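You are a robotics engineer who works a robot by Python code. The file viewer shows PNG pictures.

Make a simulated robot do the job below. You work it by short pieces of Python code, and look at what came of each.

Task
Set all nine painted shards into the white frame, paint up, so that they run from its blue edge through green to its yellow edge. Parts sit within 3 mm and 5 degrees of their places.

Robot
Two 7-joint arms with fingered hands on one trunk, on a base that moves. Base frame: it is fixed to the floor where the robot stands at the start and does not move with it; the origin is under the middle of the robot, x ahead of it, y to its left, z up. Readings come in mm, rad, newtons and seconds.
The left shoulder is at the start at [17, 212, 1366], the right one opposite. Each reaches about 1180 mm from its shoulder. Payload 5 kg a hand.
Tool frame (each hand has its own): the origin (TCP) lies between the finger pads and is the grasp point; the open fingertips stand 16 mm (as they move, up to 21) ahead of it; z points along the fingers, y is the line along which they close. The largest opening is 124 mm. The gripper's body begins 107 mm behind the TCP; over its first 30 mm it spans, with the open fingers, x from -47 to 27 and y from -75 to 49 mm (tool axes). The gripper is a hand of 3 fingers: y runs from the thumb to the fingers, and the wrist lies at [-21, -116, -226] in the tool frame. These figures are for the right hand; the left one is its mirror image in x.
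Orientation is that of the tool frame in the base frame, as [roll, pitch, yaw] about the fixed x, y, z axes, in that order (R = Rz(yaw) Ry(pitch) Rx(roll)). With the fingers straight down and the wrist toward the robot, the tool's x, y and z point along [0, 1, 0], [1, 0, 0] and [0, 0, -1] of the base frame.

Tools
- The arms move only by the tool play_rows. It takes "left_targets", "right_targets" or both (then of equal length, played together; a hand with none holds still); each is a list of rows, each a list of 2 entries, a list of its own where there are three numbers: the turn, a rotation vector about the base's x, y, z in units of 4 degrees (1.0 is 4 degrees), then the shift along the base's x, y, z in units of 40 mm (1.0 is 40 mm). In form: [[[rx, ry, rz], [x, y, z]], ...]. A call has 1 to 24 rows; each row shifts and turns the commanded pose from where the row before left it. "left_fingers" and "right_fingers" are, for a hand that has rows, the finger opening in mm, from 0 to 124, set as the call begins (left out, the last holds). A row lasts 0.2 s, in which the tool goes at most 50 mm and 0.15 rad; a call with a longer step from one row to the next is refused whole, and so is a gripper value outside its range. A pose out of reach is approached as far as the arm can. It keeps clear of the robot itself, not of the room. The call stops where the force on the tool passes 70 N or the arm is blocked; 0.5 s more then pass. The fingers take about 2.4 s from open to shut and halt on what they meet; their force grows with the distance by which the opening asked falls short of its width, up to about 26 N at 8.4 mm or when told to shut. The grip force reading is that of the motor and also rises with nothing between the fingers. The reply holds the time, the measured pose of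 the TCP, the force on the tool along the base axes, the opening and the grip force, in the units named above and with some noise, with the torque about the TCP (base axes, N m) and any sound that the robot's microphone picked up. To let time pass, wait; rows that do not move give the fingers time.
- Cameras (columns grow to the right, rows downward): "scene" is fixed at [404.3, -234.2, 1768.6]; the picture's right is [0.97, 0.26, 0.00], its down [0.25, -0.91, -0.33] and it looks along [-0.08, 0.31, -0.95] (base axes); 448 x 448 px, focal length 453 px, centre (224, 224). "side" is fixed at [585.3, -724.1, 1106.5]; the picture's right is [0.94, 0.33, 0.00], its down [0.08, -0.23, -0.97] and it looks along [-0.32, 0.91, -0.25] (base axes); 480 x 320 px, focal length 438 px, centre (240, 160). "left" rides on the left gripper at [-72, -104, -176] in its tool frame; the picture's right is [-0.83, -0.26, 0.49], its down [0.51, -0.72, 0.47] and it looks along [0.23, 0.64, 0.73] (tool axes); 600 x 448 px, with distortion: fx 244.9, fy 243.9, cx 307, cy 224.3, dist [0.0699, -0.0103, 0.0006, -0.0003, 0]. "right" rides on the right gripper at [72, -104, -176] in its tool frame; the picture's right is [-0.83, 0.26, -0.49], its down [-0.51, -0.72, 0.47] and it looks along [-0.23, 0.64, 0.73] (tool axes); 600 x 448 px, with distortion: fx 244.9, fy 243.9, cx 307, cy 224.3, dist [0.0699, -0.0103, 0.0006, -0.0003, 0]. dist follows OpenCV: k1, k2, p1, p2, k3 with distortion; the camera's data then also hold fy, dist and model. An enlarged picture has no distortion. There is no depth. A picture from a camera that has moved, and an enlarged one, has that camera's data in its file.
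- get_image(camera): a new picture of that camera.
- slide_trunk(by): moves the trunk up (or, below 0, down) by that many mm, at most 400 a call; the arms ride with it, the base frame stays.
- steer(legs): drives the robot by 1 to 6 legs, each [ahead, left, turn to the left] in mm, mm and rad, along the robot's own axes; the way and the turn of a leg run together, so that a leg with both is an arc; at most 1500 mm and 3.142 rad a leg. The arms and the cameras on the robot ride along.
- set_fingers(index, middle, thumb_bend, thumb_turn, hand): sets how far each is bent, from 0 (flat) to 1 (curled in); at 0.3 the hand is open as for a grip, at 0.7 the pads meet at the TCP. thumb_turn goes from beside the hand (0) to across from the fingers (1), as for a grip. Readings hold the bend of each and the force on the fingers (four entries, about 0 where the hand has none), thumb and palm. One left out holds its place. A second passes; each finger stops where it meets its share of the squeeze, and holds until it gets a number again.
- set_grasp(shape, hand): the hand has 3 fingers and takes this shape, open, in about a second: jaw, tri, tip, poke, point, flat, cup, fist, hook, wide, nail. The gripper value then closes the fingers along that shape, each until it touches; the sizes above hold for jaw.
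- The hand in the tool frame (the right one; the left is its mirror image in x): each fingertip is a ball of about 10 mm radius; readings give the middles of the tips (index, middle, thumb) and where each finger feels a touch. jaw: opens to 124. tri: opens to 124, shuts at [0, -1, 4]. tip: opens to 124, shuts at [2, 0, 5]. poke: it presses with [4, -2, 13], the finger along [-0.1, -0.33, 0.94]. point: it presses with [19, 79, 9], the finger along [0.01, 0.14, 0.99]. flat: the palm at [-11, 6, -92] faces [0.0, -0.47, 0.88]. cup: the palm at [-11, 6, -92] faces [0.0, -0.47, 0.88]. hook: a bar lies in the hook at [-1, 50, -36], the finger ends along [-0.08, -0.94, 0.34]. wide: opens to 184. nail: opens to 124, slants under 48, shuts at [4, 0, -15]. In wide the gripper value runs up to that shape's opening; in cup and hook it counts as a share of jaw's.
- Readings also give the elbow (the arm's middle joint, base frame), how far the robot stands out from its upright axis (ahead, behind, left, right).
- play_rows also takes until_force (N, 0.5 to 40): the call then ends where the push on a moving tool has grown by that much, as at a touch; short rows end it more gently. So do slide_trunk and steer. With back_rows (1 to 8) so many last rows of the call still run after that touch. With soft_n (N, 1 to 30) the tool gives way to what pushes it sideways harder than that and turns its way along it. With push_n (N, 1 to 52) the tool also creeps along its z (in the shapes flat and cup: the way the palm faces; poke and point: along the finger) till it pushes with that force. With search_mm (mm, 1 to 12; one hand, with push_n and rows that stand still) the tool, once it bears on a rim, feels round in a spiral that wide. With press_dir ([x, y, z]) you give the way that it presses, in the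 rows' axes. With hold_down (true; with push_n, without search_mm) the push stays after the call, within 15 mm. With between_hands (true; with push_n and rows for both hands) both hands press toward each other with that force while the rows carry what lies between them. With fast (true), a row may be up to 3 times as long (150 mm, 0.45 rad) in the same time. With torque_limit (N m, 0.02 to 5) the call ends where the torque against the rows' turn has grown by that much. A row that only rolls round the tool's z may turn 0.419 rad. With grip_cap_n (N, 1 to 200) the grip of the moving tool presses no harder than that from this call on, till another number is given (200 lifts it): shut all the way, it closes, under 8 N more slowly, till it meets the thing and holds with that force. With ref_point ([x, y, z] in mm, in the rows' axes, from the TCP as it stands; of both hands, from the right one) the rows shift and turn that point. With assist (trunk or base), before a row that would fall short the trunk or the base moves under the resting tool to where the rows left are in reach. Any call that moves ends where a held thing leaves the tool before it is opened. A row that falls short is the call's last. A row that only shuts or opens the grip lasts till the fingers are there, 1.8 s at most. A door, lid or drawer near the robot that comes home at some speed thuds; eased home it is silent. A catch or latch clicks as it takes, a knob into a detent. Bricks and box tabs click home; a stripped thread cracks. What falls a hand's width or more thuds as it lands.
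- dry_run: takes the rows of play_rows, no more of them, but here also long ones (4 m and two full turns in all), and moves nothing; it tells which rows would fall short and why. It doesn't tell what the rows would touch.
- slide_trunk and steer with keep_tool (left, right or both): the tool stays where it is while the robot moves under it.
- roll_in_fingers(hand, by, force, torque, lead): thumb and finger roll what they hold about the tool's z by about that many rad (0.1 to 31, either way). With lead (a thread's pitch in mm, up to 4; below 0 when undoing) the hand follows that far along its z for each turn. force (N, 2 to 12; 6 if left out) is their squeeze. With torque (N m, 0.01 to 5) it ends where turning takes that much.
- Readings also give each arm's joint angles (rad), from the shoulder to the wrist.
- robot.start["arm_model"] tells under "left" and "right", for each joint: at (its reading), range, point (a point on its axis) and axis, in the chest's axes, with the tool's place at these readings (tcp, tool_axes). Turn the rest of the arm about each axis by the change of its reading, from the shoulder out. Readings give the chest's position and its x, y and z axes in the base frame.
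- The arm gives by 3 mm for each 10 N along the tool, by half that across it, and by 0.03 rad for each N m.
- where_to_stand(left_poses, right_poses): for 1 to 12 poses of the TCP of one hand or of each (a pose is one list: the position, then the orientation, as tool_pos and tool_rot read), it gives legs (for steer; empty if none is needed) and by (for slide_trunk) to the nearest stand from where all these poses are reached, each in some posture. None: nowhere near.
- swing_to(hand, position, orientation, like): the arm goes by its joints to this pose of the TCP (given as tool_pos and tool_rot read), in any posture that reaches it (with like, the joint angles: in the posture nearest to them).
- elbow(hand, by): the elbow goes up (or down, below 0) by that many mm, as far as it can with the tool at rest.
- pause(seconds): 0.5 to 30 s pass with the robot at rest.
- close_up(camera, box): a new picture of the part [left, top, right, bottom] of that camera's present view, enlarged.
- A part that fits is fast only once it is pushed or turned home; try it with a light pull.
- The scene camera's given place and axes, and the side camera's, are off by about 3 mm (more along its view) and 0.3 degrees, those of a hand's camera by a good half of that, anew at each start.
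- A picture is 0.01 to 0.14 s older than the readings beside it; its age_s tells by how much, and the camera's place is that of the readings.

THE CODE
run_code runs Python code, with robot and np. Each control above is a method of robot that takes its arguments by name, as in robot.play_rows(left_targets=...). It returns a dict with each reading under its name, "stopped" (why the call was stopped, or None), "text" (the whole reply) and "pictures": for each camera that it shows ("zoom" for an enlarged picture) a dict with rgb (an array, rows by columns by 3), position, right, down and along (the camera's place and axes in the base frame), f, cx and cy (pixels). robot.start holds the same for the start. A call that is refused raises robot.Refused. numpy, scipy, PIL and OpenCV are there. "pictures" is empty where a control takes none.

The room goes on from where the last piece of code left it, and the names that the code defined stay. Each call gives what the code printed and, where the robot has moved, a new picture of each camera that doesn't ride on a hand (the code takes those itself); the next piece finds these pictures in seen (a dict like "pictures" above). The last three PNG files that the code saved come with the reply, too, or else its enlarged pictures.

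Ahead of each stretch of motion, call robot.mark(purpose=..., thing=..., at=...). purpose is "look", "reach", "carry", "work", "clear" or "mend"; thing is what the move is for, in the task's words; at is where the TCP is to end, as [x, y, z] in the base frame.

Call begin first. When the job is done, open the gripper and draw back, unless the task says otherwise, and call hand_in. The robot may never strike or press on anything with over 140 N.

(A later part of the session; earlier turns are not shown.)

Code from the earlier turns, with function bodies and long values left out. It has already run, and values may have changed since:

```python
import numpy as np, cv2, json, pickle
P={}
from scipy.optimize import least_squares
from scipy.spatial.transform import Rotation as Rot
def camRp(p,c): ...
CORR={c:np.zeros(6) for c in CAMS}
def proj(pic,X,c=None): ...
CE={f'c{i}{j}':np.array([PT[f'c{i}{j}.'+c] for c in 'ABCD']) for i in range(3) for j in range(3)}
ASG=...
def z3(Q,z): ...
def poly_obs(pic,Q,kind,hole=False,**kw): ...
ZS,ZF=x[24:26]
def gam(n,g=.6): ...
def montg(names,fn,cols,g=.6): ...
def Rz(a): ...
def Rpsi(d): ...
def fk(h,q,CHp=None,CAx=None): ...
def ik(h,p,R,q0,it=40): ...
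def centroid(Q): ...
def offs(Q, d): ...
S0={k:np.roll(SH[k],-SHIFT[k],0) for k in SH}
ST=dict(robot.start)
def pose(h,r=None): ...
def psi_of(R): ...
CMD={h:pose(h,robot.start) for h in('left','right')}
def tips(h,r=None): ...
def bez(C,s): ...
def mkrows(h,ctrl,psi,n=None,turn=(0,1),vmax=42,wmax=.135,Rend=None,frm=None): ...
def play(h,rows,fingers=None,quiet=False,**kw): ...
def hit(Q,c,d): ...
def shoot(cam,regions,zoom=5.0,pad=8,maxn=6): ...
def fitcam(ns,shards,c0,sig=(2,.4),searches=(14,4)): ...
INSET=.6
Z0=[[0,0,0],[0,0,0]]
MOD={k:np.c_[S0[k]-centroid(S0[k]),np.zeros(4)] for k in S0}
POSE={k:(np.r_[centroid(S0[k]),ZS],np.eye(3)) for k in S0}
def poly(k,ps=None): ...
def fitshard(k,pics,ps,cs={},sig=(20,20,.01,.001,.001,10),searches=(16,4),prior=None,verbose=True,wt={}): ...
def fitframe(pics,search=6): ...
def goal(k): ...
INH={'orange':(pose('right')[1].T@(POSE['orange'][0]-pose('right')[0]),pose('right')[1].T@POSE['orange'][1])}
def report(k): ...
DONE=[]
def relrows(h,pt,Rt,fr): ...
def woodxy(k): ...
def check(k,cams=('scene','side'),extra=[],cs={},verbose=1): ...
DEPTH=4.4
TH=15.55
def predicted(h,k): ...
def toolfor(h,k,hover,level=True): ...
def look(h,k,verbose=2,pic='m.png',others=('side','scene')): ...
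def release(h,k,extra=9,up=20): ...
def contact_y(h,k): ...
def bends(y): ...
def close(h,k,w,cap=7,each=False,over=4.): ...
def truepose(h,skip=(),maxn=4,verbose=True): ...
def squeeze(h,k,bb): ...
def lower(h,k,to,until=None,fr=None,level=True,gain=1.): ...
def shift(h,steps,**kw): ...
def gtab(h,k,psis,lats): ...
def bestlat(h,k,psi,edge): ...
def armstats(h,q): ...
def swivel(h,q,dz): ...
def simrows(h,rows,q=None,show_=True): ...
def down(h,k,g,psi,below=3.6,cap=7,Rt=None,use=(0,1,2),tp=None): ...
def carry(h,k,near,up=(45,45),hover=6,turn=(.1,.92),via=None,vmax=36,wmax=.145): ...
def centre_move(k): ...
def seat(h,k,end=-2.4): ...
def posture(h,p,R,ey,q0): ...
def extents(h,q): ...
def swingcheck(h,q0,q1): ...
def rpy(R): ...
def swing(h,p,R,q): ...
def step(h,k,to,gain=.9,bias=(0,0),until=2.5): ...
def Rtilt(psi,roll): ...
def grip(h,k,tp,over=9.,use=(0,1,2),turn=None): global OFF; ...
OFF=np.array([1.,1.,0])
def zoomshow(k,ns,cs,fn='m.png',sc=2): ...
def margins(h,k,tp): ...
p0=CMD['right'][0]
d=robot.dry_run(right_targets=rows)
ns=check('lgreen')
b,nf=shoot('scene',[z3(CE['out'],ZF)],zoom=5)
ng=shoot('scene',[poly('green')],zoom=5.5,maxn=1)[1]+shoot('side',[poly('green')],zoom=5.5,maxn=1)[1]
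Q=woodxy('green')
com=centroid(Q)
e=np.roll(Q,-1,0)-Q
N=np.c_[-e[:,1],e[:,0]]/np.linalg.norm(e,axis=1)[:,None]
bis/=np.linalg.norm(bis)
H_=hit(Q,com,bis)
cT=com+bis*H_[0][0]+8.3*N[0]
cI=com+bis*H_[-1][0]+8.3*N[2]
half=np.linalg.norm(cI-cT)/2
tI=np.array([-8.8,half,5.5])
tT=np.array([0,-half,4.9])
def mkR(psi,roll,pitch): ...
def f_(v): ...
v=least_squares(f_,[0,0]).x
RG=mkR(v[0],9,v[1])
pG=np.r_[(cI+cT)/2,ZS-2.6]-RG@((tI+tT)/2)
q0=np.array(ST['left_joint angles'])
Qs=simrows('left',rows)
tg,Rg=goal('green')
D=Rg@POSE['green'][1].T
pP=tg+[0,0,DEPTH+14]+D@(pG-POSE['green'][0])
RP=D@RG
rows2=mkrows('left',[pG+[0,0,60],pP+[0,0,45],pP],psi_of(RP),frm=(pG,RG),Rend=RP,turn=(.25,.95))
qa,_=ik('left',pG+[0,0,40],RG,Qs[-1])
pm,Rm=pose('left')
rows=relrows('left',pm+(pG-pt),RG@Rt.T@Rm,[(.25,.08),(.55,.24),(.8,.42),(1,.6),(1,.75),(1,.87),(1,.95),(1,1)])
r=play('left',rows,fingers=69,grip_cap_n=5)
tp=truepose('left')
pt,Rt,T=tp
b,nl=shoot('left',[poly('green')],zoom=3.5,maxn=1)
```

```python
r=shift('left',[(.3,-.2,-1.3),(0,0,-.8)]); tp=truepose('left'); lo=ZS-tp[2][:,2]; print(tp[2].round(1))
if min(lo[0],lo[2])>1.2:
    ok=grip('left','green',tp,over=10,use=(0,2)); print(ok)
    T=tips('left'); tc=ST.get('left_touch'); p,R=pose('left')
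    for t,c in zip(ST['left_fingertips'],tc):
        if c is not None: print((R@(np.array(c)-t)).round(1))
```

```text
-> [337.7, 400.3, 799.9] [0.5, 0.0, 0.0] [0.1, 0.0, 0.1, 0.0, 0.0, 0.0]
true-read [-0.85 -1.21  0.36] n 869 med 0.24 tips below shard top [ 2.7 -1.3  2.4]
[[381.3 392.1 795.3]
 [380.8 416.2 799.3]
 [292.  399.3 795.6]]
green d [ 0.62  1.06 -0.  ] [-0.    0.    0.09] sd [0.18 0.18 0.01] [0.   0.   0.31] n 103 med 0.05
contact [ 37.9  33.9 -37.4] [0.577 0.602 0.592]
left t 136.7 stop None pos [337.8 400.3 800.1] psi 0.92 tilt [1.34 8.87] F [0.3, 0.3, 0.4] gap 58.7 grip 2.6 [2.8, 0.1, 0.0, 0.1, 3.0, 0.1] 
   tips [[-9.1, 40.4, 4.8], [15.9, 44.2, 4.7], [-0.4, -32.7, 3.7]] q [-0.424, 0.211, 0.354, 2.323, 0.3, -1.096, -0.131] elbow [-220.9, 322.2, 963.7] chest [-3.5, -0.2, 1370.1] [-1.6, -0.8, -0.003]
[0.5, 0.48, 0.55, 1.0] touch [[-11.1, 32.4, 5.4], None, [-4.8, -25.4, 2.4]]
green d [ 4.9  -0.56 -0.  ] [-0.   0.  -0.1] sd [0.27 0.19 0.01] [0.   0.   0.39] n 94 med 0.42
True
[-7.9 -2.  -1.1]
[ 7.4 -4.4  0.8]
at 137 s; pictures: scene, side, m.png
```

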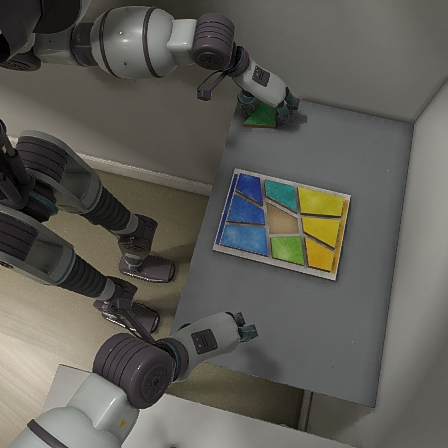

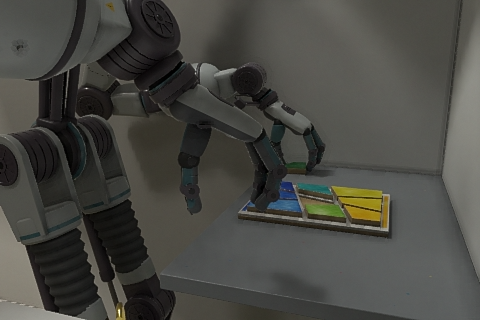

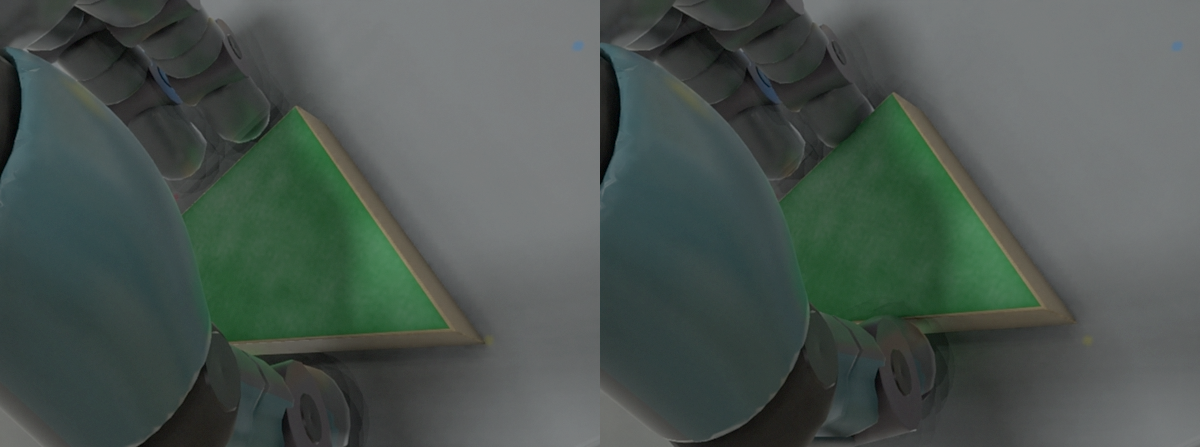

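```python
def inhand(h,k):
    ps=predicted(h,k); b,n=shoot(h,[poly(k,ps)],zoom=3.5,maxn=1); f=fitshard(k,n,ps,sig=(3,3,1,4,4,4),verbose=0); R_,t_=camRp(P[n[0]],CORR[h])
    X=(poly(k,f)-t_)@R_; u=245*X[:,:2]/X[:,2:]; print('corners in camera',u.round(1).tolist(),'tilt',np.degrees(Rot.from_matrix(f[1]).as_rotvec()).round(1)); return n
robot.mark(purpose='carry',thing='green shard',at=[448.,131.,822.])
na=inhand('left','green')
r=shift('left',[(0,0,4),(0,-1,7),(0,-1,4)]); nb=inhand('left','green'); montg(na+nb,'m.png',2,.7)
```

```text
corners in camera [[59.4, 72.8], [-22.6, 79.1], [-33.3, 51.3], [13.1, 6.8]] tilt [-0.2  0.6 -0. ]
  -> [336.4, 397.3, 814.8] [0.5, -0.2, -0.2] [3.0, 0.1, 0.1, 0.0, 3.0, 0.0]
corners in camera [[59.4, 73.2], [-22.4, 78.8], [-33.0, 51.0], [13.5, 6.7]] tilt [-0.3  0.8 -0.4]
at 138 s; pictures: scene, side, m.png
```

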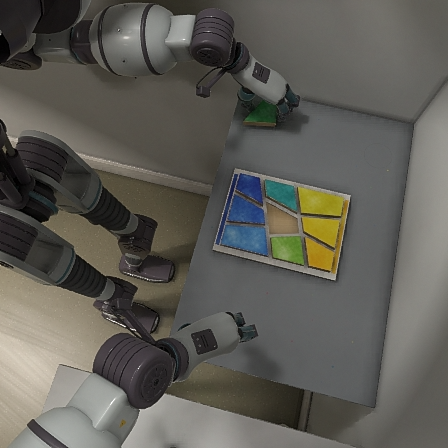

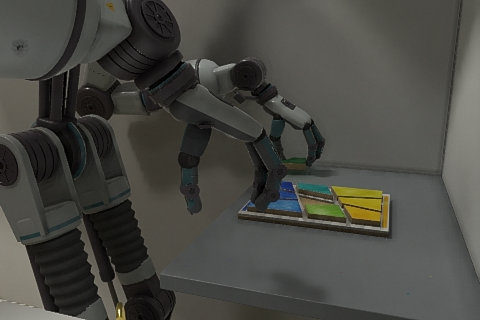

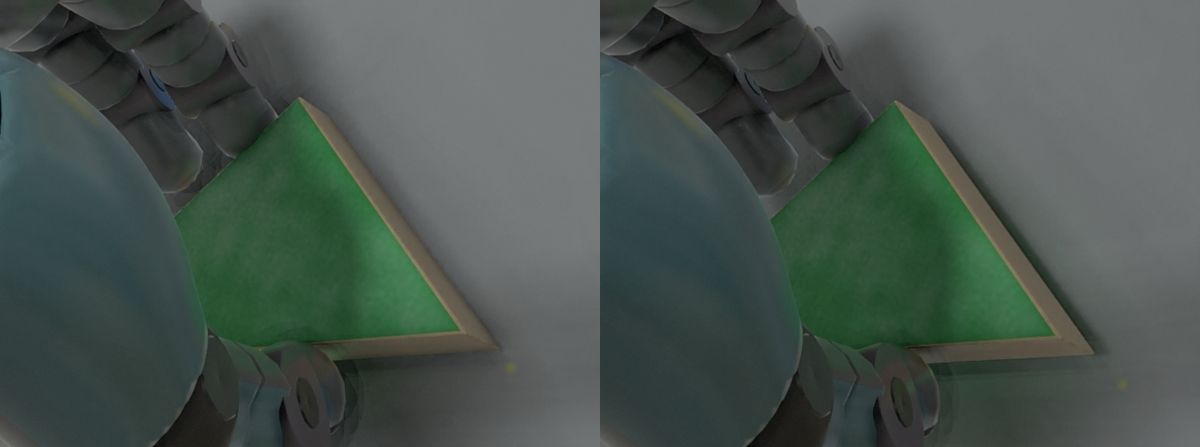

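```python
r=shift('left',[(2,-4,14),(4,-8,20),(3,-6,12)])
POSE['green']=predicted('left','green'); pP,RP=toolfor('left','green',42,level=False); q0=np.array(ST['left_joint angles'])
q1,e_=posture('left',pP,RP,335,np.array([.14,.2,0,2.07,.8,-1.8,-1.15])); print(pP,psi_of(RP),q1.round(2),e_); swingcheck('left',q0,q1)
low=min((fk('left',q0+(q1-q0)*s)[0]+fk('left',q0+(q1-q0)*s)[1]@INH['green'][0])[2]-TH for s in np.linspace(0,1,21)); print('lowest underside',low)
if low>818 and e_<1 and ST['left_finger forces'][4]>2:
    r=swing('left',pP,RP,q1); na=inhand('left','green'); L_=look('left','green')
```

```text
-> [345.0, 379.8, 859.9] [-0.4, -0.5, 0.2] [3.2, 0.0, 0.1, 0.1, 3.0, 0.1]
[448.67955593 136.25103845 854.40155017] -81.8974122642192 [ 0.11  0.26 -0.06  2.17  0.86 -1.64 -1.1 ] 0.00010668014236332233
    [344. 381. 858.] maxx 432 maxy 429 minz 840 elbow [-200.  334.  955.]
    [361. 348. 847.] maxx 451 maxy 422 minz 828 elbow [-174.  333.  942.]
    [376. 315. 840.] maxx 469 maxy 418 minz 819 elbow [-148.  333.  931.]
    [391. 283. 836.] maxx 482 maxy 418 minz 815 elbow [-121.  333.  922.]
    [405. 251. 835.] maxx 491 maxy 418 minz 815 elbow [-93. 333. 914.]
    [418. 220. 837.] maxx 495 maxy 418 minz 817 elbow [-65. 333. 908.]
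    [429. 191. 841.] maxx 494 maxy 417 minz 822 elbow [-38. 332. 904.]
    [440. 163. 847.] maxx 490 maxy 417 minz 829 elbow [ -9. 332. 902.]
    [449. 136. 854.] maxx 488 maxy 417 minz 837 elbow [ 19. 332. 901.]
lowest underside 817.5664496704698
at 139 s; pictures: scene, side
```

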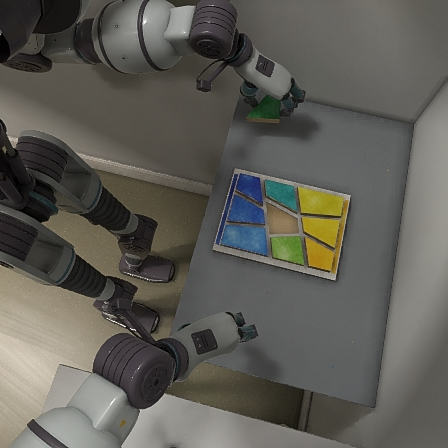

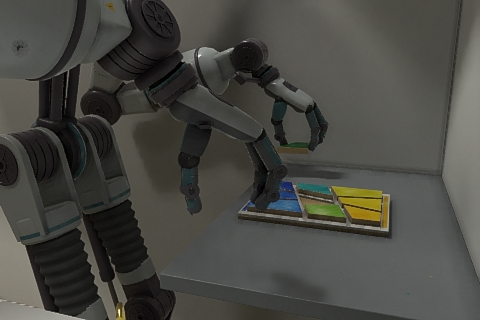

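```python
pP,RP=toolfor('left','green',57,level=False); q1,e_=posture('left',pP,RP,335,q1)
Bm=np.c_[offs(MOD['green'][:,:2],INSET),np.full(4,-TH)]
def und_at(q):
    p,R,_,_=fk('left',q); return (p+R@INH['green'][0]+Bm@(R@INH['green'][1]).T)[:,2].min()
print([round(und_at(q0+(q1-q0)*s)) for s in np.linspace(0,1,11)])
if min(und_at(q0+(q1-q0)*s) for s in np.linspace(0,1,21))>817 and e_<1:
    r=swing('left',pP,RP,q1); na=inhand('left','green'); L_=look('left','green')
```

```text
[840, 831, 825, 821, 820, 821, 824, 828, 835, 843, 851]
left t 141.1 stop None pos [448.6 135.9 870.1] psi -81.58 tilt [ 8.97 -0.18] F [-0.2, -0.1, -0.8] gap 58.6 grip 2.3 [3.0, 0.0, 0.0, 0.0, 2.9, 0.0] 
   tips [[-10.4, 40.9, 5.1], [15.9, 44.2, 4.7], [-1.4, -31.7, 4.5]] q [0.126, 0.311, -0.087, 2.19, 0.888, -1.621, -1.035] elbow [26.7, 355.5, 907.4] chest [-3.0, 1.1, 1369.4] [-1.6, -0.8, -0.003]
[486.0, 260.0, 432.0, 731.0] []
corners in camera [[59.4, 73.2], [-21.7, 78.3], [-32.5, 50.6], [13.7, 6.7]] tilt [ -0.3   0.4 -83.3]
cam n 2193 med 0.25 robot-model [0.81 2.97 1.04]
green d [ 1.3  -0.29 -0.79] [ 0.39  0.24 -0.54] sd [0.22 0.22 0.31] [0.55 0.62 0.26] n 179 med 0.2
    L250_0 [(0, 29, -0.1), (2, 26, -0.3), (3, 48, -0.1)]
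    sd_252_0 [(0, 11, -0.4), (1, 5, 0.3), (2, 9, -0.7), (3, 10, -0.1)]
    sc_253_0 [(1, 13, -0.5), (2, 6, -0.1), (3, 22, 0.2)]
green off goal [ 1.23 -0.68 61.33] rot [ 0.39  0.24 -0.23] gaps [0.97, 0.03, -0.1, 1.73] underside over ribs [57.4 56.9 56.6 56.8]
at 141 s; pictures: scene, side, m.png
```

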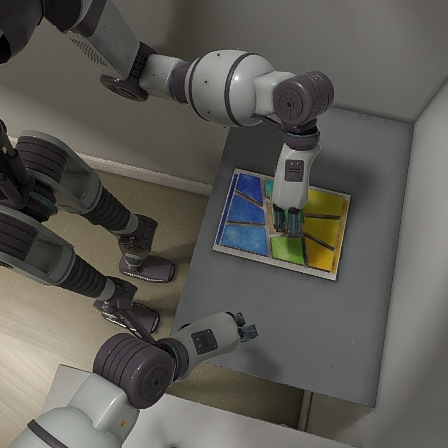

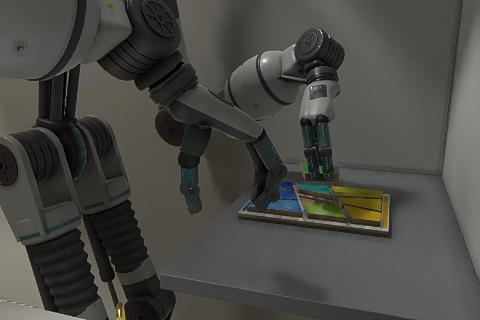

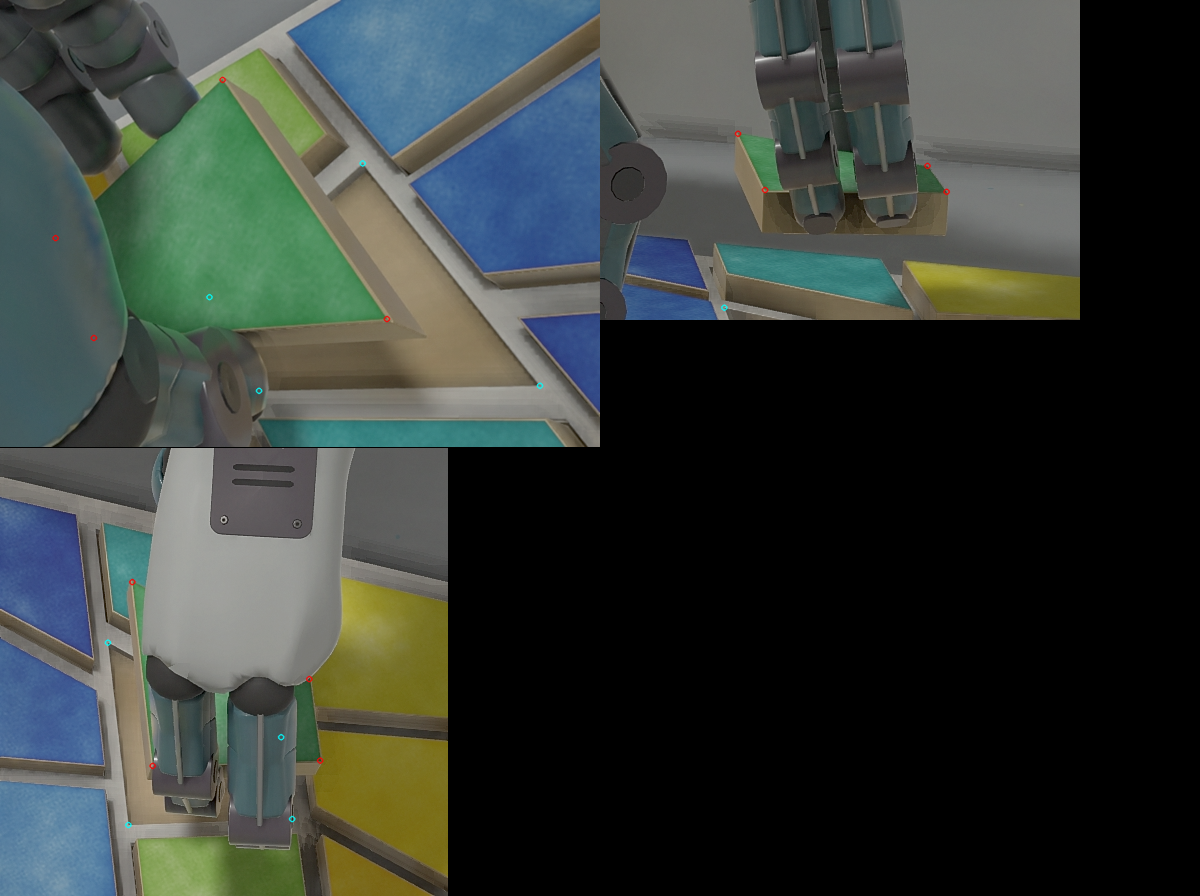

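```python
BIAS=np.array([.94,.33])*.25
d,w_,gaps,und=report('green'); m=centre_move('green')+BIAS; dz=14-und.mean()
steps=[(m[0]*.4,m[1]*.4,dz*.16),(m[0]*.4,m[1]*.4,dz*.27),(m[0]*.2,m[1]*.2,dz*.25),(0,0,dz*.17),(0,0,dz*.1),(0,0,dz*.05)]
Qs=simrows('left',[[[0,0,0],[v/40 for v in s]] for s in steps])
r=shift('left',steps); print(r['stands out']); L_=look('left','green')
```

```text
green off goal [ 1.23 -0.68 61.33] rot [ 0.39  0.24 -0.23] gaps [0.97, 0.03, -0.1, 1.73] underside over ribs [57.4 56.9 56.6 56.8]
elbow y [355, 355, 354, 354, 353, 352, 352] end [  9. 353. 907.] [ 0.08  0.3  -0.1   2.13  0.87 -1.55 -1.11] max y [440, 440, 439, 439, 438, 437, 437]
  -> [447.6, 136.8, 826.6] [-0.8, 0.0, 0.3] [3.0, 0.0, 0.0, 0.1, 2.9, 0.0]
[484.0, 260.0, 429.0, 731.0]
cam n 1915 med 0.28 robot-model [ 0.69  2.67 -0.89]
green d [-0.82  0.61  0.83] [0.03 0.1  0.21] sd [0.22 0.23 0.31] [0.52 0.6  0.27] n 170 med 0.22
    L254_0 [(0, 30, -0.0), (2, 28, -0.0), (3, 48, -0.2)]
    sd_256_0 [(0, 9, -0.4), (1, 5, -0.6), (2, 11, -0.0), (3, 11, 0.6)]
    sc_257_0 [(1, 13, -0.3), (2, 6, -1.3), (3, 9, 0.3)]
green off goal [-0.63  0.89 18.64] rot [ 0.64  0.37 -0.56] gaps [-0.4, 1.24, 1.81, 0.33] underside over ribs [14.9 14.2 13.8 13.9]
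at 143 s; pictures: scene, side, m.png
```

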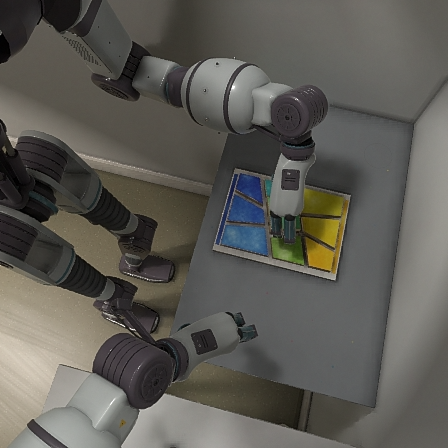

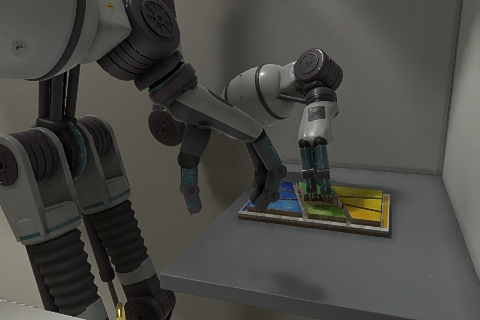

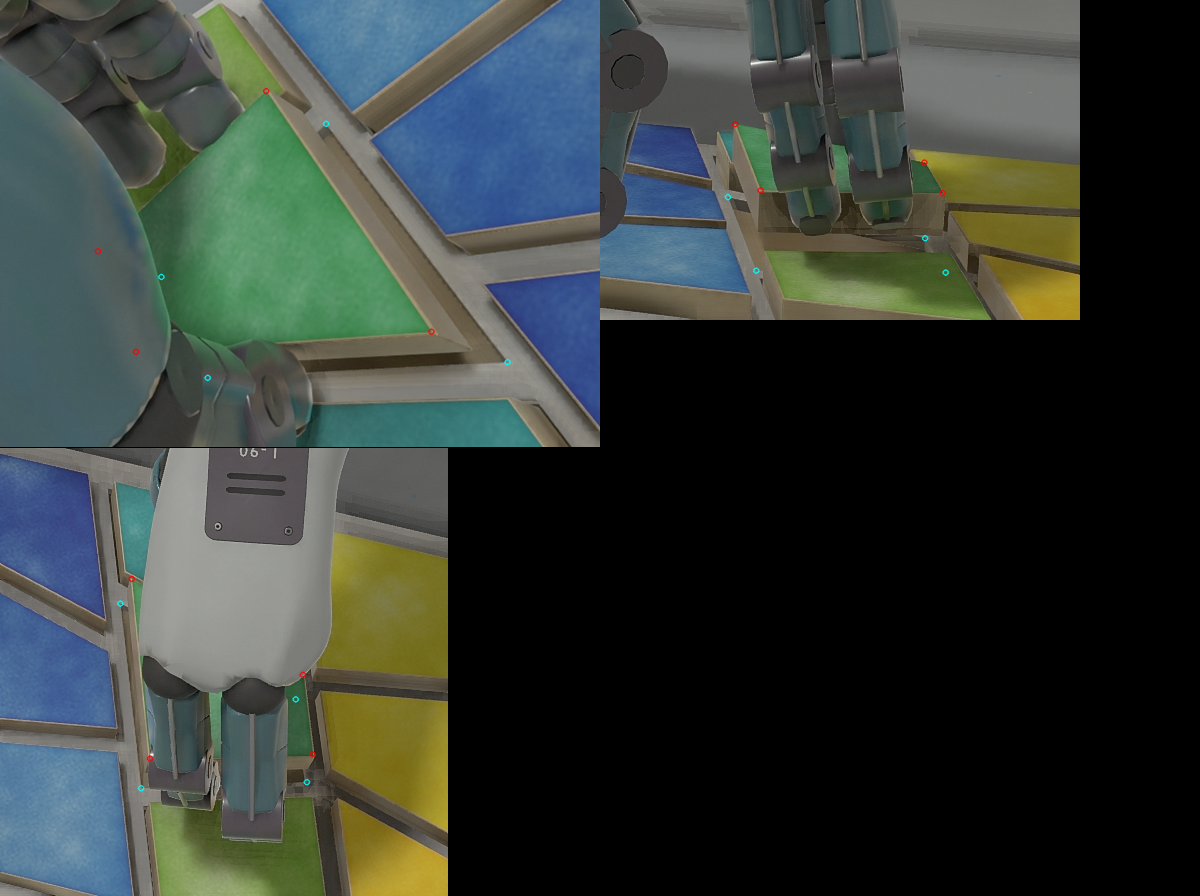

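```python
ZSEAT=ZF-DEPTH+TH+.1
def flat(ps):
    t,R=ps; return np.r_[t[:2],ZSEAT],Rz(np.arctan2(R[1,0]-R[0,1],R[0,0]+R[1,1]))
for k in DONE:
    POSE[k]=fitshard(k,nf,flat(POSE[k]),sig=(3,3,.01,.001,.001,3),searches=(6,3)); report(k)
def visible(pic,c,X,occ):
    """False where a ray to X passes through one of the shards in occ"""
    R_,t_=camRp(P[pic],c); ok=np.ones(len(X),bool)
    for k in occ:
        t,R=POSE[k]; W=offs(poly(k)[:,:2],INSET+.4)
        for z in np.linspace(t[2]-TH,t[2],6):
            s=(z-X[:,2])/(t_[2]-X[:,2]); Y=X+(t_-X)*s[:,None]; ins=np.ones(len(X),bool)
            for i in range(4):
                e=W[(i+1)%4]-W[i]; ins&=((Y[:,:2]-W[i])@np.array([-e[1],e[0]]))<0
            ok&=~(ins&(z>X[:,2]+.3))
    return ok
def statobs(ns,shards,search=8,c=None):
    E=[]
    def prune(n,Q,O,occ):
        O2=[]
        for i,t,e,nn in O:
            m=visible(n,c,Q[i]+t[:,None]*(Q[(i+1)%4]-Q[i]),occ)
            if m.sum()>=3: O2.append((i,t[m],e[m],nn[m]))
        return O2
    for n in ns:
        for k,Q in shards.items():
            O=prune(n,Q,poly_obs(n,Q,k,search=search,c=c),[j for j in S0 if j!=k])
            if O: E.append((n,Q,O))
        for k in CE:
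            Q=z3(CE[k],ZF); O=prune(n,Q,poly_obs(n,Q,'white',hole=(k!='out'),search=search,c=c),list(S0))
            if O: E.append((n,Q,O))
    return E
def look4(k='green',guess=None,pic='m.png',sig=(4,4,3,4,4,5),searches=(16,6,3)):
    ps=predicted('left',k) if guess is None else guess; POSE[k]=ps; Q=poly(k); cell=z3(CE[ASG[k]],ZF); stat={j:poly(j) for j in DONE if j!=k}; cs={}; use=[]
    X=np.vstack([z3(CE[c],ZF) for c in CE])
    for h,z1,z2 in(('left',3.6,3.4),('right',5.5,4.)):
        b,n1=shoot(h,[np.vstack([Q,cell])],zoom=z1,pad=8,maxn=1); R_,t_=camRp(P[b],CORR[h]); Y=X[(X-t_)@R_[:,2]>60]; u=proj(b,Y); Y=Y[(u[:,0]>-60)&(u[:,0]<660)&(u[:,1]>-40)&(u[:,1]<500)]
        if not n1: continue
        _,n2=shoot(h,[Y],zoom=z2,maxn=6); c,n_,m_=fitcam(n1+n2,stat,CORR[h],sig=(2,.3),searches=(14,4)); print(h,'cam n',n_,'med',round(m_,2),(c-CORR[h])[:3].round(1))
        if n_>200:
            for n in n1: cs[n]=c
            use+=n1
    for cam in('side','scene'): use+=shoot(cam,[Q],zoom=5.8,maxn=1)[1]
    new=fitshard(k,use,ps,cs,sig=sig,searches=searches,verbose=2); POSE[k]=new; out=report(k); p,R=pose('left'); INH[k]=(R.T@(new[0]+OFF-p),R.T@new[1])
    ims=[]
    for n in use:
        im=gam(n,.7).copy()
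        for Z,col in((poly(k),(255,0,0)),(cell,(0,255,255))):
            for u in proj(n,Z,cs.get(n)): cv2.circle(im,tuple((u*16-8).astype(int)),40,col,1,cv2.LINE_AA,4)
        P['tmp%d'%len(ims)]={'rgb':im}; ims.append('tmp%d'%len(ims))
    montg(ims,pic,2,1); return out
o=look4()
```

```text
orange d [-0.    0.01  0.  ] [ 0.   -0.   -0.01] sd [0.31 0.29 0.01] [0.  0.  0.6] n 84 med 0.08
orange off goal [0.2  0.56 0.1 ] rot [ 0.   -0.   -0.14] gaps [0.07, 0.44, 1.23, 1.07] underside over ribs [-4.3 -4.3 -4.3 -4.3]
lime d [-0. -0. -0.] [-0.    0.   -0.04] sd [0.31 0.21 0.01] [0.   0.   0.41] n 130 med 0.08
lime off goal [-0.57  0.7   0.1 ] rot [-0.    0.   -0.08] gaps [-0.07, 1.15, 1.49, 0.33] underside over ribs [-4.3 -4.3 -4.3 -4.3]
teal d [ 0.04  0.03 -0.  ] [-0.    0.    0.08] sd [0.37 0.28 0.01] [0.   0.   0.52] n 103 med 0.3
teal off goal [ 0.87 -0.04  0.1 ] rot [-0.    0.    0.07] gaps [0.79, 0.0, 0.95, 1.58] underside over ribs [-4.3 -4.3 -4.3 -4.3]
yellow d [0.01 0.04 0.  ] [-0.   -0.   -0.07] sd [0.24 0.2  0.01] [0.   0.   0.41] n 156 med 0.06
yellow off goal [-0.77  0.6   0.1 ] rot [-0.   -0.   -0.01] gaps [-0.01, 1.48, 1.1, 0.21] underside over ribs [-4.3 -4.3 -4.3 -4.3]
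mblue d [0.01 0.09 0.  ] [-0.    0.   -0.05] sd [0.25 0.18 0.01] [0.   0.   0.35] n 156 med 0.05
mblue off goal [-0.31 -0.54  0.1 ] rot [-0.   0.   0.1] gaps [1.3, 1.41, 0.29, 0.57] underside over ribs [-4.3 -4.3 -4.3 -4.3]
dblue d [0.01 0.02 0.  ] [ 0.    0.   -0.02] sd [0.35 0.33 0.01] [0.   0.   0.67] n 75 med 0.07
dblue off goal [0.24 0.62 0.1 ] rot [0.   0.   0.41] gaps [0.3, 0.3, 1.39, 1.09] underside over ribs [-4.3 -4.3 -4.3 -4.3]
blue d [ 0.01  0.02 -0.  ] [-0.   -0.    0.09] sd [0.27 0.21 0.01] [0.   0.   0.43] n 135 med 0.06
blue off goal [ 0.67 -0.5   0.1 ] rot [-0. -0. -0.] gaps [1.19, 0.42, 0.26, 1.55] underside over ribs [-4.3 -4.3 -4.3 -4.3]
lgreen d [ 0.02 -0.01 -0.  ] [-0.    0.   -0.03] sd [0.29 0.23 0.01] [0.   0.   0.57] n 104 med 0.04
lgreen off goal [ 0.36 -0.61  0.1 ] rot [-0.    0.   -0.03] gaps [1.43, 0.58, 0.12, 0.91] underside over ribs [-4.3 -4.3 -4.3 -4.3]
left cam n 1725 med 0.25 [ 0.6 -2.5  0.7]
right cam n 1652 med 0.16 [-0.6 -0.3  0.3]
green d [ 0.16 -0.17 -0.35] [-0.07 -0.05 -0.08] sd [0.18 0.16 0.16] [0.32 0.34 0.25] n 262 med 0.26
    L258_0 [(0, 28, -0.2), (2, 26, -0.1), (3, 42, -0.2)]
    R260_0 [(0, 30, 0.1), (1, 5, 0.3), (2, 13, -0.6), (3, 53, 0.0)]
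    sd_262_0 [(0, 10, -1.4), (1, 6, -1.0), (2, 10, 1.2), (3, 12, 0.7)]
    sc_263_0 [(1, 13, -0.3), (2, 5, -0.5), (3, 9, 0.1)]
green off goal [-0.46  0.72 18.29] rot [ 0.58  0.31 -0.65] gaps [-0.34, 1.13, 1.52, 0.39] underside over ribs [14.5 13.9 13.5 13.6]
at 143 s; pictures: m.png
```

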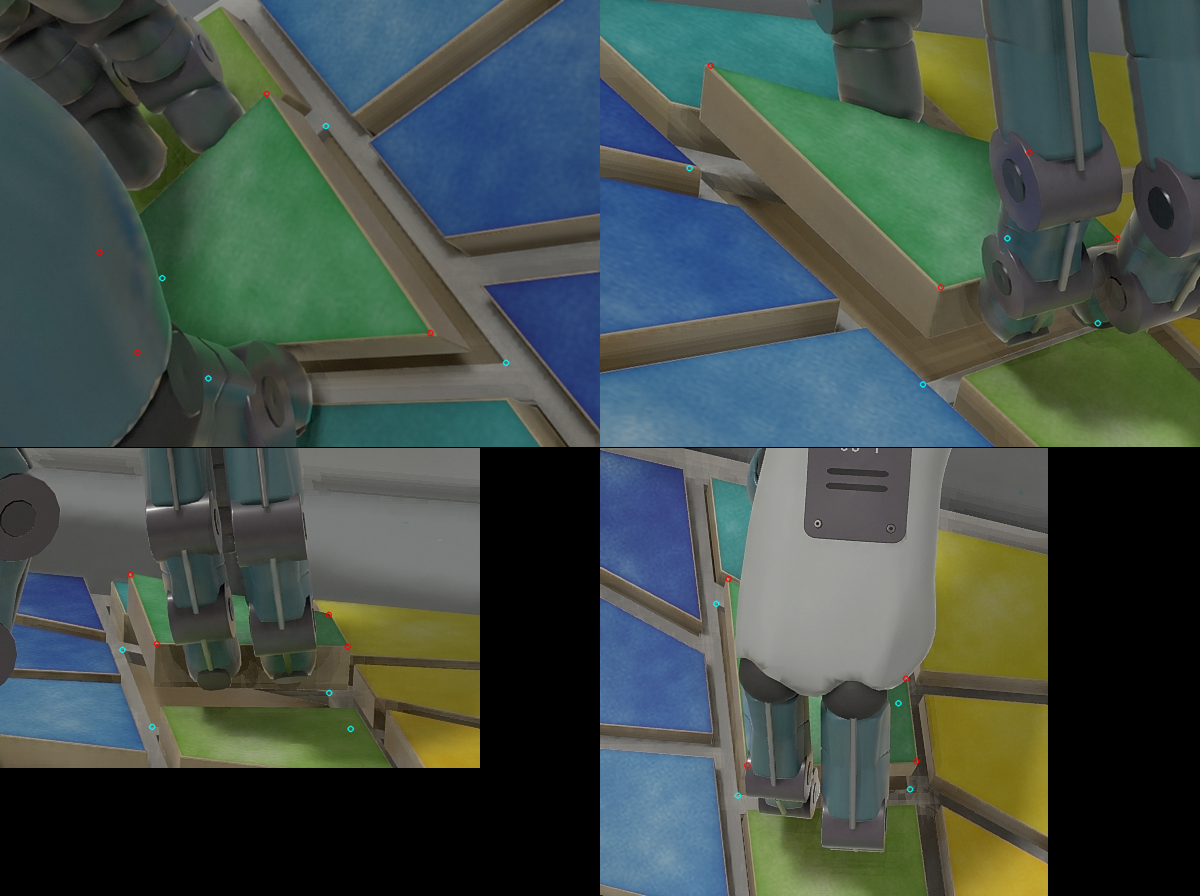

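```python
def nudge(to,gain=.85,rot=(0,0,1),n=2):
    k='green'; d,w_,gaps,und=report(k); m=(centre_move(k)+BIAS)*gain; dz=to-und.mean(); w=-np.radians(w_)*np.array(rot)*gain
    t,R=POSE[k]; pm,Rm=pose('left'); c=t+R@[0,0,-TH]+OFF; m3=np.r_[m,0]+np.cross(w,pm-c)
    rows=[[(np.degrees(w)/4).tolist(),((m3+[0,0,dz*.3])/40).tolist()]]+[[[0,0,0],[0,0,dz*.7/n/40]]]*n
    r=play('left',rows,quiet=True); print('  ->',r['left_tool_pos'],r['left_force'],r['left_finger forces']); return look4()
o=nudge(11.0)
```

```text
green off goal [-0.46  0.72 18.29] rot [ 0.58  0.31 -0.65] gaps [-0.34, 1.13, 1.52, 0.39] underside over ribs [14.5 13.9 13.5 13.6]
  -> [449.0, 136.5, 823.9] [0.3, 0.4, -0.4] [3.0, 0.0, 0.0, 0.0, 3.0, 0.0]
left cam n 1817 med 0.25 [ 1.5 -1.7  0.6]
right cam n 1535 med 0.16 [-0.6 -0.3  0.3]
green d [ 0.   -0.69  0.82] [ 0.1   0.08 -0.05] sd [0.16 0.16 0.14] [0.3  0.31 0.24] n 276 med 0.23
    L264_0 [(0, 29, -0.3), (2, 29, -0.2), (3, 46, -0.2)]
    R266_0 [(0, 28, -0.1), (1, 4, -0.0), (2, 13, -0.5), (3, 53, 0.0)]
    sd_268_0 [(0, 11, -0.4), (1, 6, -0.3), (2, 11, -0.1), (3, 12, 0.2)]
    sc_269_0 [(1, 13, -0.4), (2, 6, -0.7), (3, 15, 0.2)]
green off goal [ 0.97 -0.32 16.41] rot [ 0.62  0.39 -0.13] gaps [0.74, 0.18, 0.45, 1.63] underside over ribs [12.7 12.  11.5 11.7]
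at 143 s; pictures: scene, side, m.png
```

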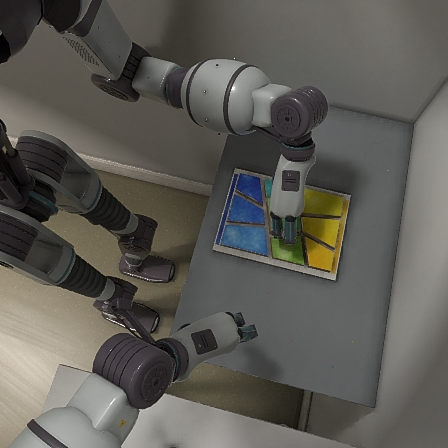

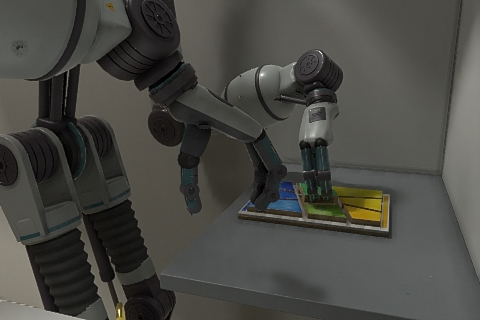

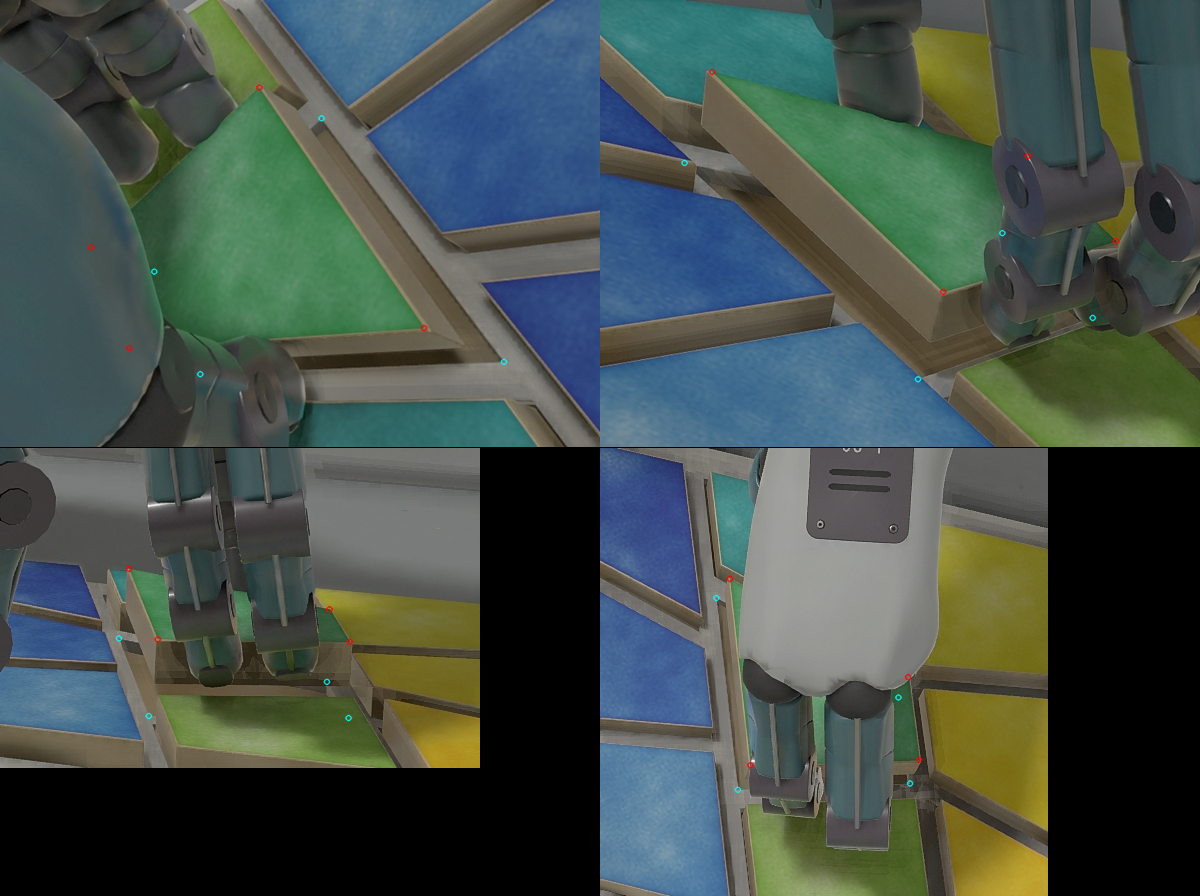

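```python
robot.mark(purpose='clear',thing='green shard',at=[449.,136.,870.])
r=play('left',[Z0,Z0],fingers=84); print([l for l in r['text'].split('\n') if 'sound' in l.lower() or 'heard' in l.lower()])
tg,Rg=goal('green'); o=look4(guess=(tg+[0,0,1],Rg),searches=(24,10,4))
```

```text
left t 145.2 stop None pos [449.  136.6 824.1] psi -81.56 tilt [ 8.95 -0.01] F [-1.0, 0.1, 0.2] gap 86.5 grip 0.0 [0.0, 0.0, 0.0, 0.0, 0.0, 0.0] 
   tips [[-8.6, 51.3, 5.5], [16.5, 52.3, 4.8], [-0.2, -52.8, 4.2]] q [0.084, 0.302, -0.098, 2.119, 0.866, -1.543, -1.11] elbow [8.6, 349.2, 905.7] chest [-3.3, 1.0, 1369.8] [-1.6, -0.8, -0.003]
[]
left cam n 1942 med 0.27 [ 1.5 -1.6  0.7]
right cam n 1666 med 0.17 [-0.6 -0.4  0.3]
green d [-1.24  0.51  1.95] [-1.42  4.04  1.52] sd [0.14 0.12 0.13] [0.27 0.26 0.2 ] n 356 med 0.19
    L270_0 [(0, 44, -0.3), (1, 13, 0.1), (2, 35, -0.4), (3, 48, -0.2)]
    R272_0 [(0, 52, -0.2), (1, 4, 0.3), (2, 14, -0.6), (3, 51, -0.0)]
    sd_274_0 [(0, 5, 0.8), (1, 5, 0.1), (2, 21, -0.1), (3, 12, 0.1)]
    sc_275_0 [(0, 4, -0.1), (1, 13, -0.2), (2, 4, -0.5), (3, 31, 0.1)]
green off goal [-1.24  0.51  2.95] rot [-1.42  4.04  1.52] gaps [0.78, 2.41, 1.02, -2.43] underside over ribs [ 0.8 -4.2 -4.2  0.7]
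at 145 s; pictures: scene, side, m.png
```

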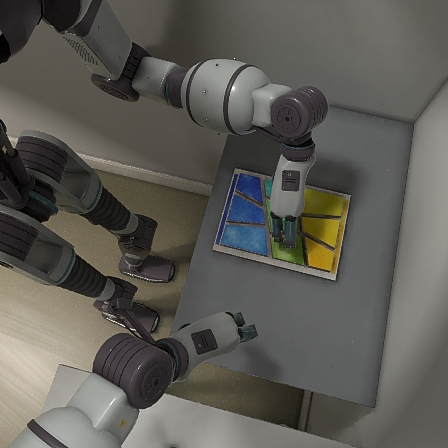

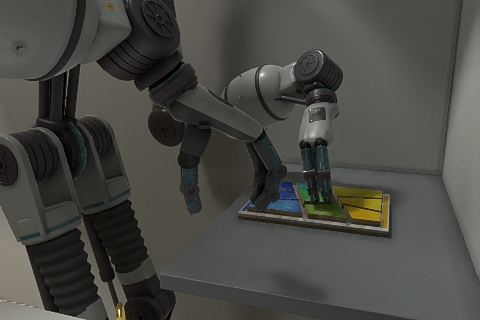

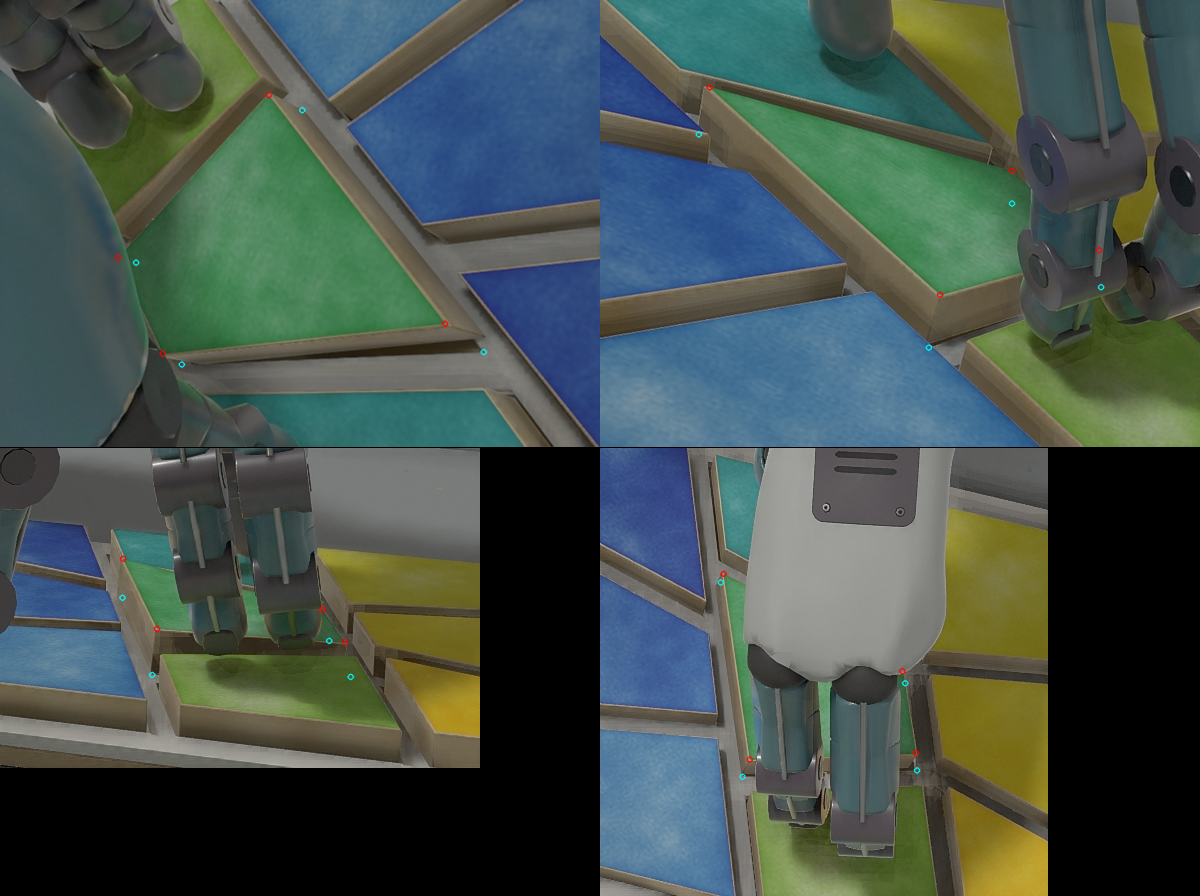

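```python
tp=truepose('left',skip=('green',)); pt,Rt,T=tp; print(T.round(1),ZSEAT)
t,R=POSE['green']; Wt=t+np.c_[offs(MOD['green'][:,:2],INSET),np.zeros(4)]@R.T; A,D_=Wt[0],Wt[3]; ed=(D_-A)/np.linalg.norm(D_-A); nin=np.array([-ed[1],ed[0],0]); nin*=np.sign(nin@(t-A)); nin/=np.linalg.norm(nin)
cp=A+ed*31; start=np.r_[(cp-nin*13.5)[:2],ZSEAT+11.3]; dlt=start-T[2]; print(cp.round(1),nin.round(2),start.round(1),dlt.round(1),'index',(T[0]+dlt).round(1),'middle',(T[1]+dlt).round(1))
p0=CMD['left'][0]; Rc=CMD['left'][1]; robot.mark(purpose='mend',thing='green shard',at=[float(v) for v in p0+dlt])
C=bez([[0,0,0],[0,0,16],dlt+[-3,-1,26],dlt],np.array([0,.12,.3,.5,.68,.82,.92,.975,1])); steps=np.diff(C,axis=0); print((T[2]+C).round(1).tolist())
Qs=simrows('left',[[[0,0,0],(s/40).tolist()] for s in steps])
r=shift('left',steps); print(r['stands out'])
tp=truepose('left',skip=('green',)); print(tp[2].round(1),'thumb to edge',(cp-tp[2][2])@nin,'over neighbours',tp[2][2][2]-10-ZSEAT)
o=look4(guess=POSE['green'])
```

```text
true-read [-0.94 -1.71 -0.08] n 1278 med 0.2 tips below shard top [-20.6 -25.3 -20.5]
[[448.1  82.9 818.6]
 [472.7  85.6 823.3]
 [440.7 187.  818.5]] 805.9065857391341
[407.4 140.4 810.9] [0.93 0.36 0.  ] [394.8 135.6 817.2] [-46.  -51.5  -1.3] index [402.2  31.4 817.3] middle [426.7  34.1 822. ]
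[[440.7, 187.0, 818.5], [438.8, 185.0, 823.9], [430.2, 175.7, 830.2], [416.6, 160.9, 833.6], [404.6, 147.6, 832.4], [397.6, 139.6, 828.0], [395.0, 136.3, 822.8], [394.7, 135.6, 819.1], [394.8, 135.6, 817.2]]
elbow y [351, 351, 347, 340, 334, 330, 328, 327, 327] end [-29. 328. 902.] [ 0.01  0.26 -0.18  2.21  0.76 -1.52 -1.06] max y [436, 436, 432, 425, 419, 415, 413, 412, 412]
  -> [402.4, 84.5, 822.6] [-0.2, 0.6, -0.5] [0.0, 0.1, 0.1, 0.1, 0.0, 0.0]
[453.0, 260.0, 399.0, 731.0]
true-read [-0.26 -2.43  0.45] n 1192 med 0.21 tips below shard top [-19.5 -24.  -19.6]
[[402.2  30.1 817.5]
 [425.7  32.9 822. ]
 [394.8 134.2 817.6]] thumb to edge 13.959693119355089 over neighbours 1.6936681475284558
left cam n 1347 med 0.23 [ 0.5 -2.4  1.1]
right cam n 1373 med 0.2 [-0.8 -0.3  0.3]
green d [ 0.11  0.02 -0.1 ] [ 0.06  0.01 -0.03] sd [0.2  0.13 0.17] [0.34 0.27 0.25] n 275 med 0.12
    L280_0 [(0, 42, -0.1), (1, 18, 0.0), (3, 17, -0.4)]
    R282_0 [(0, 17, -0.4), (1, 12, -0.1), (2, 7, -0.6), (3, 28, 0.1)]
    sd_284_0 [(0, 29, -0.0), (1, 6, 0.2), (2, 31, 0.0), (3, 6, 0.1)]
    sc_285_0 [(0, 23, 0.0), (1, 13, 0.0), (2, 26, -0.3)]
green off goal [-1.13  0.53  2.85] rot [-1.35  4.06  1.49] gaps [0.72, 2.32, 1.04, -2.29] underside over ribs [ 0.8 -4.3 -4.3  0.6]
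at 147 s; pictures: scene, side, m.png
```

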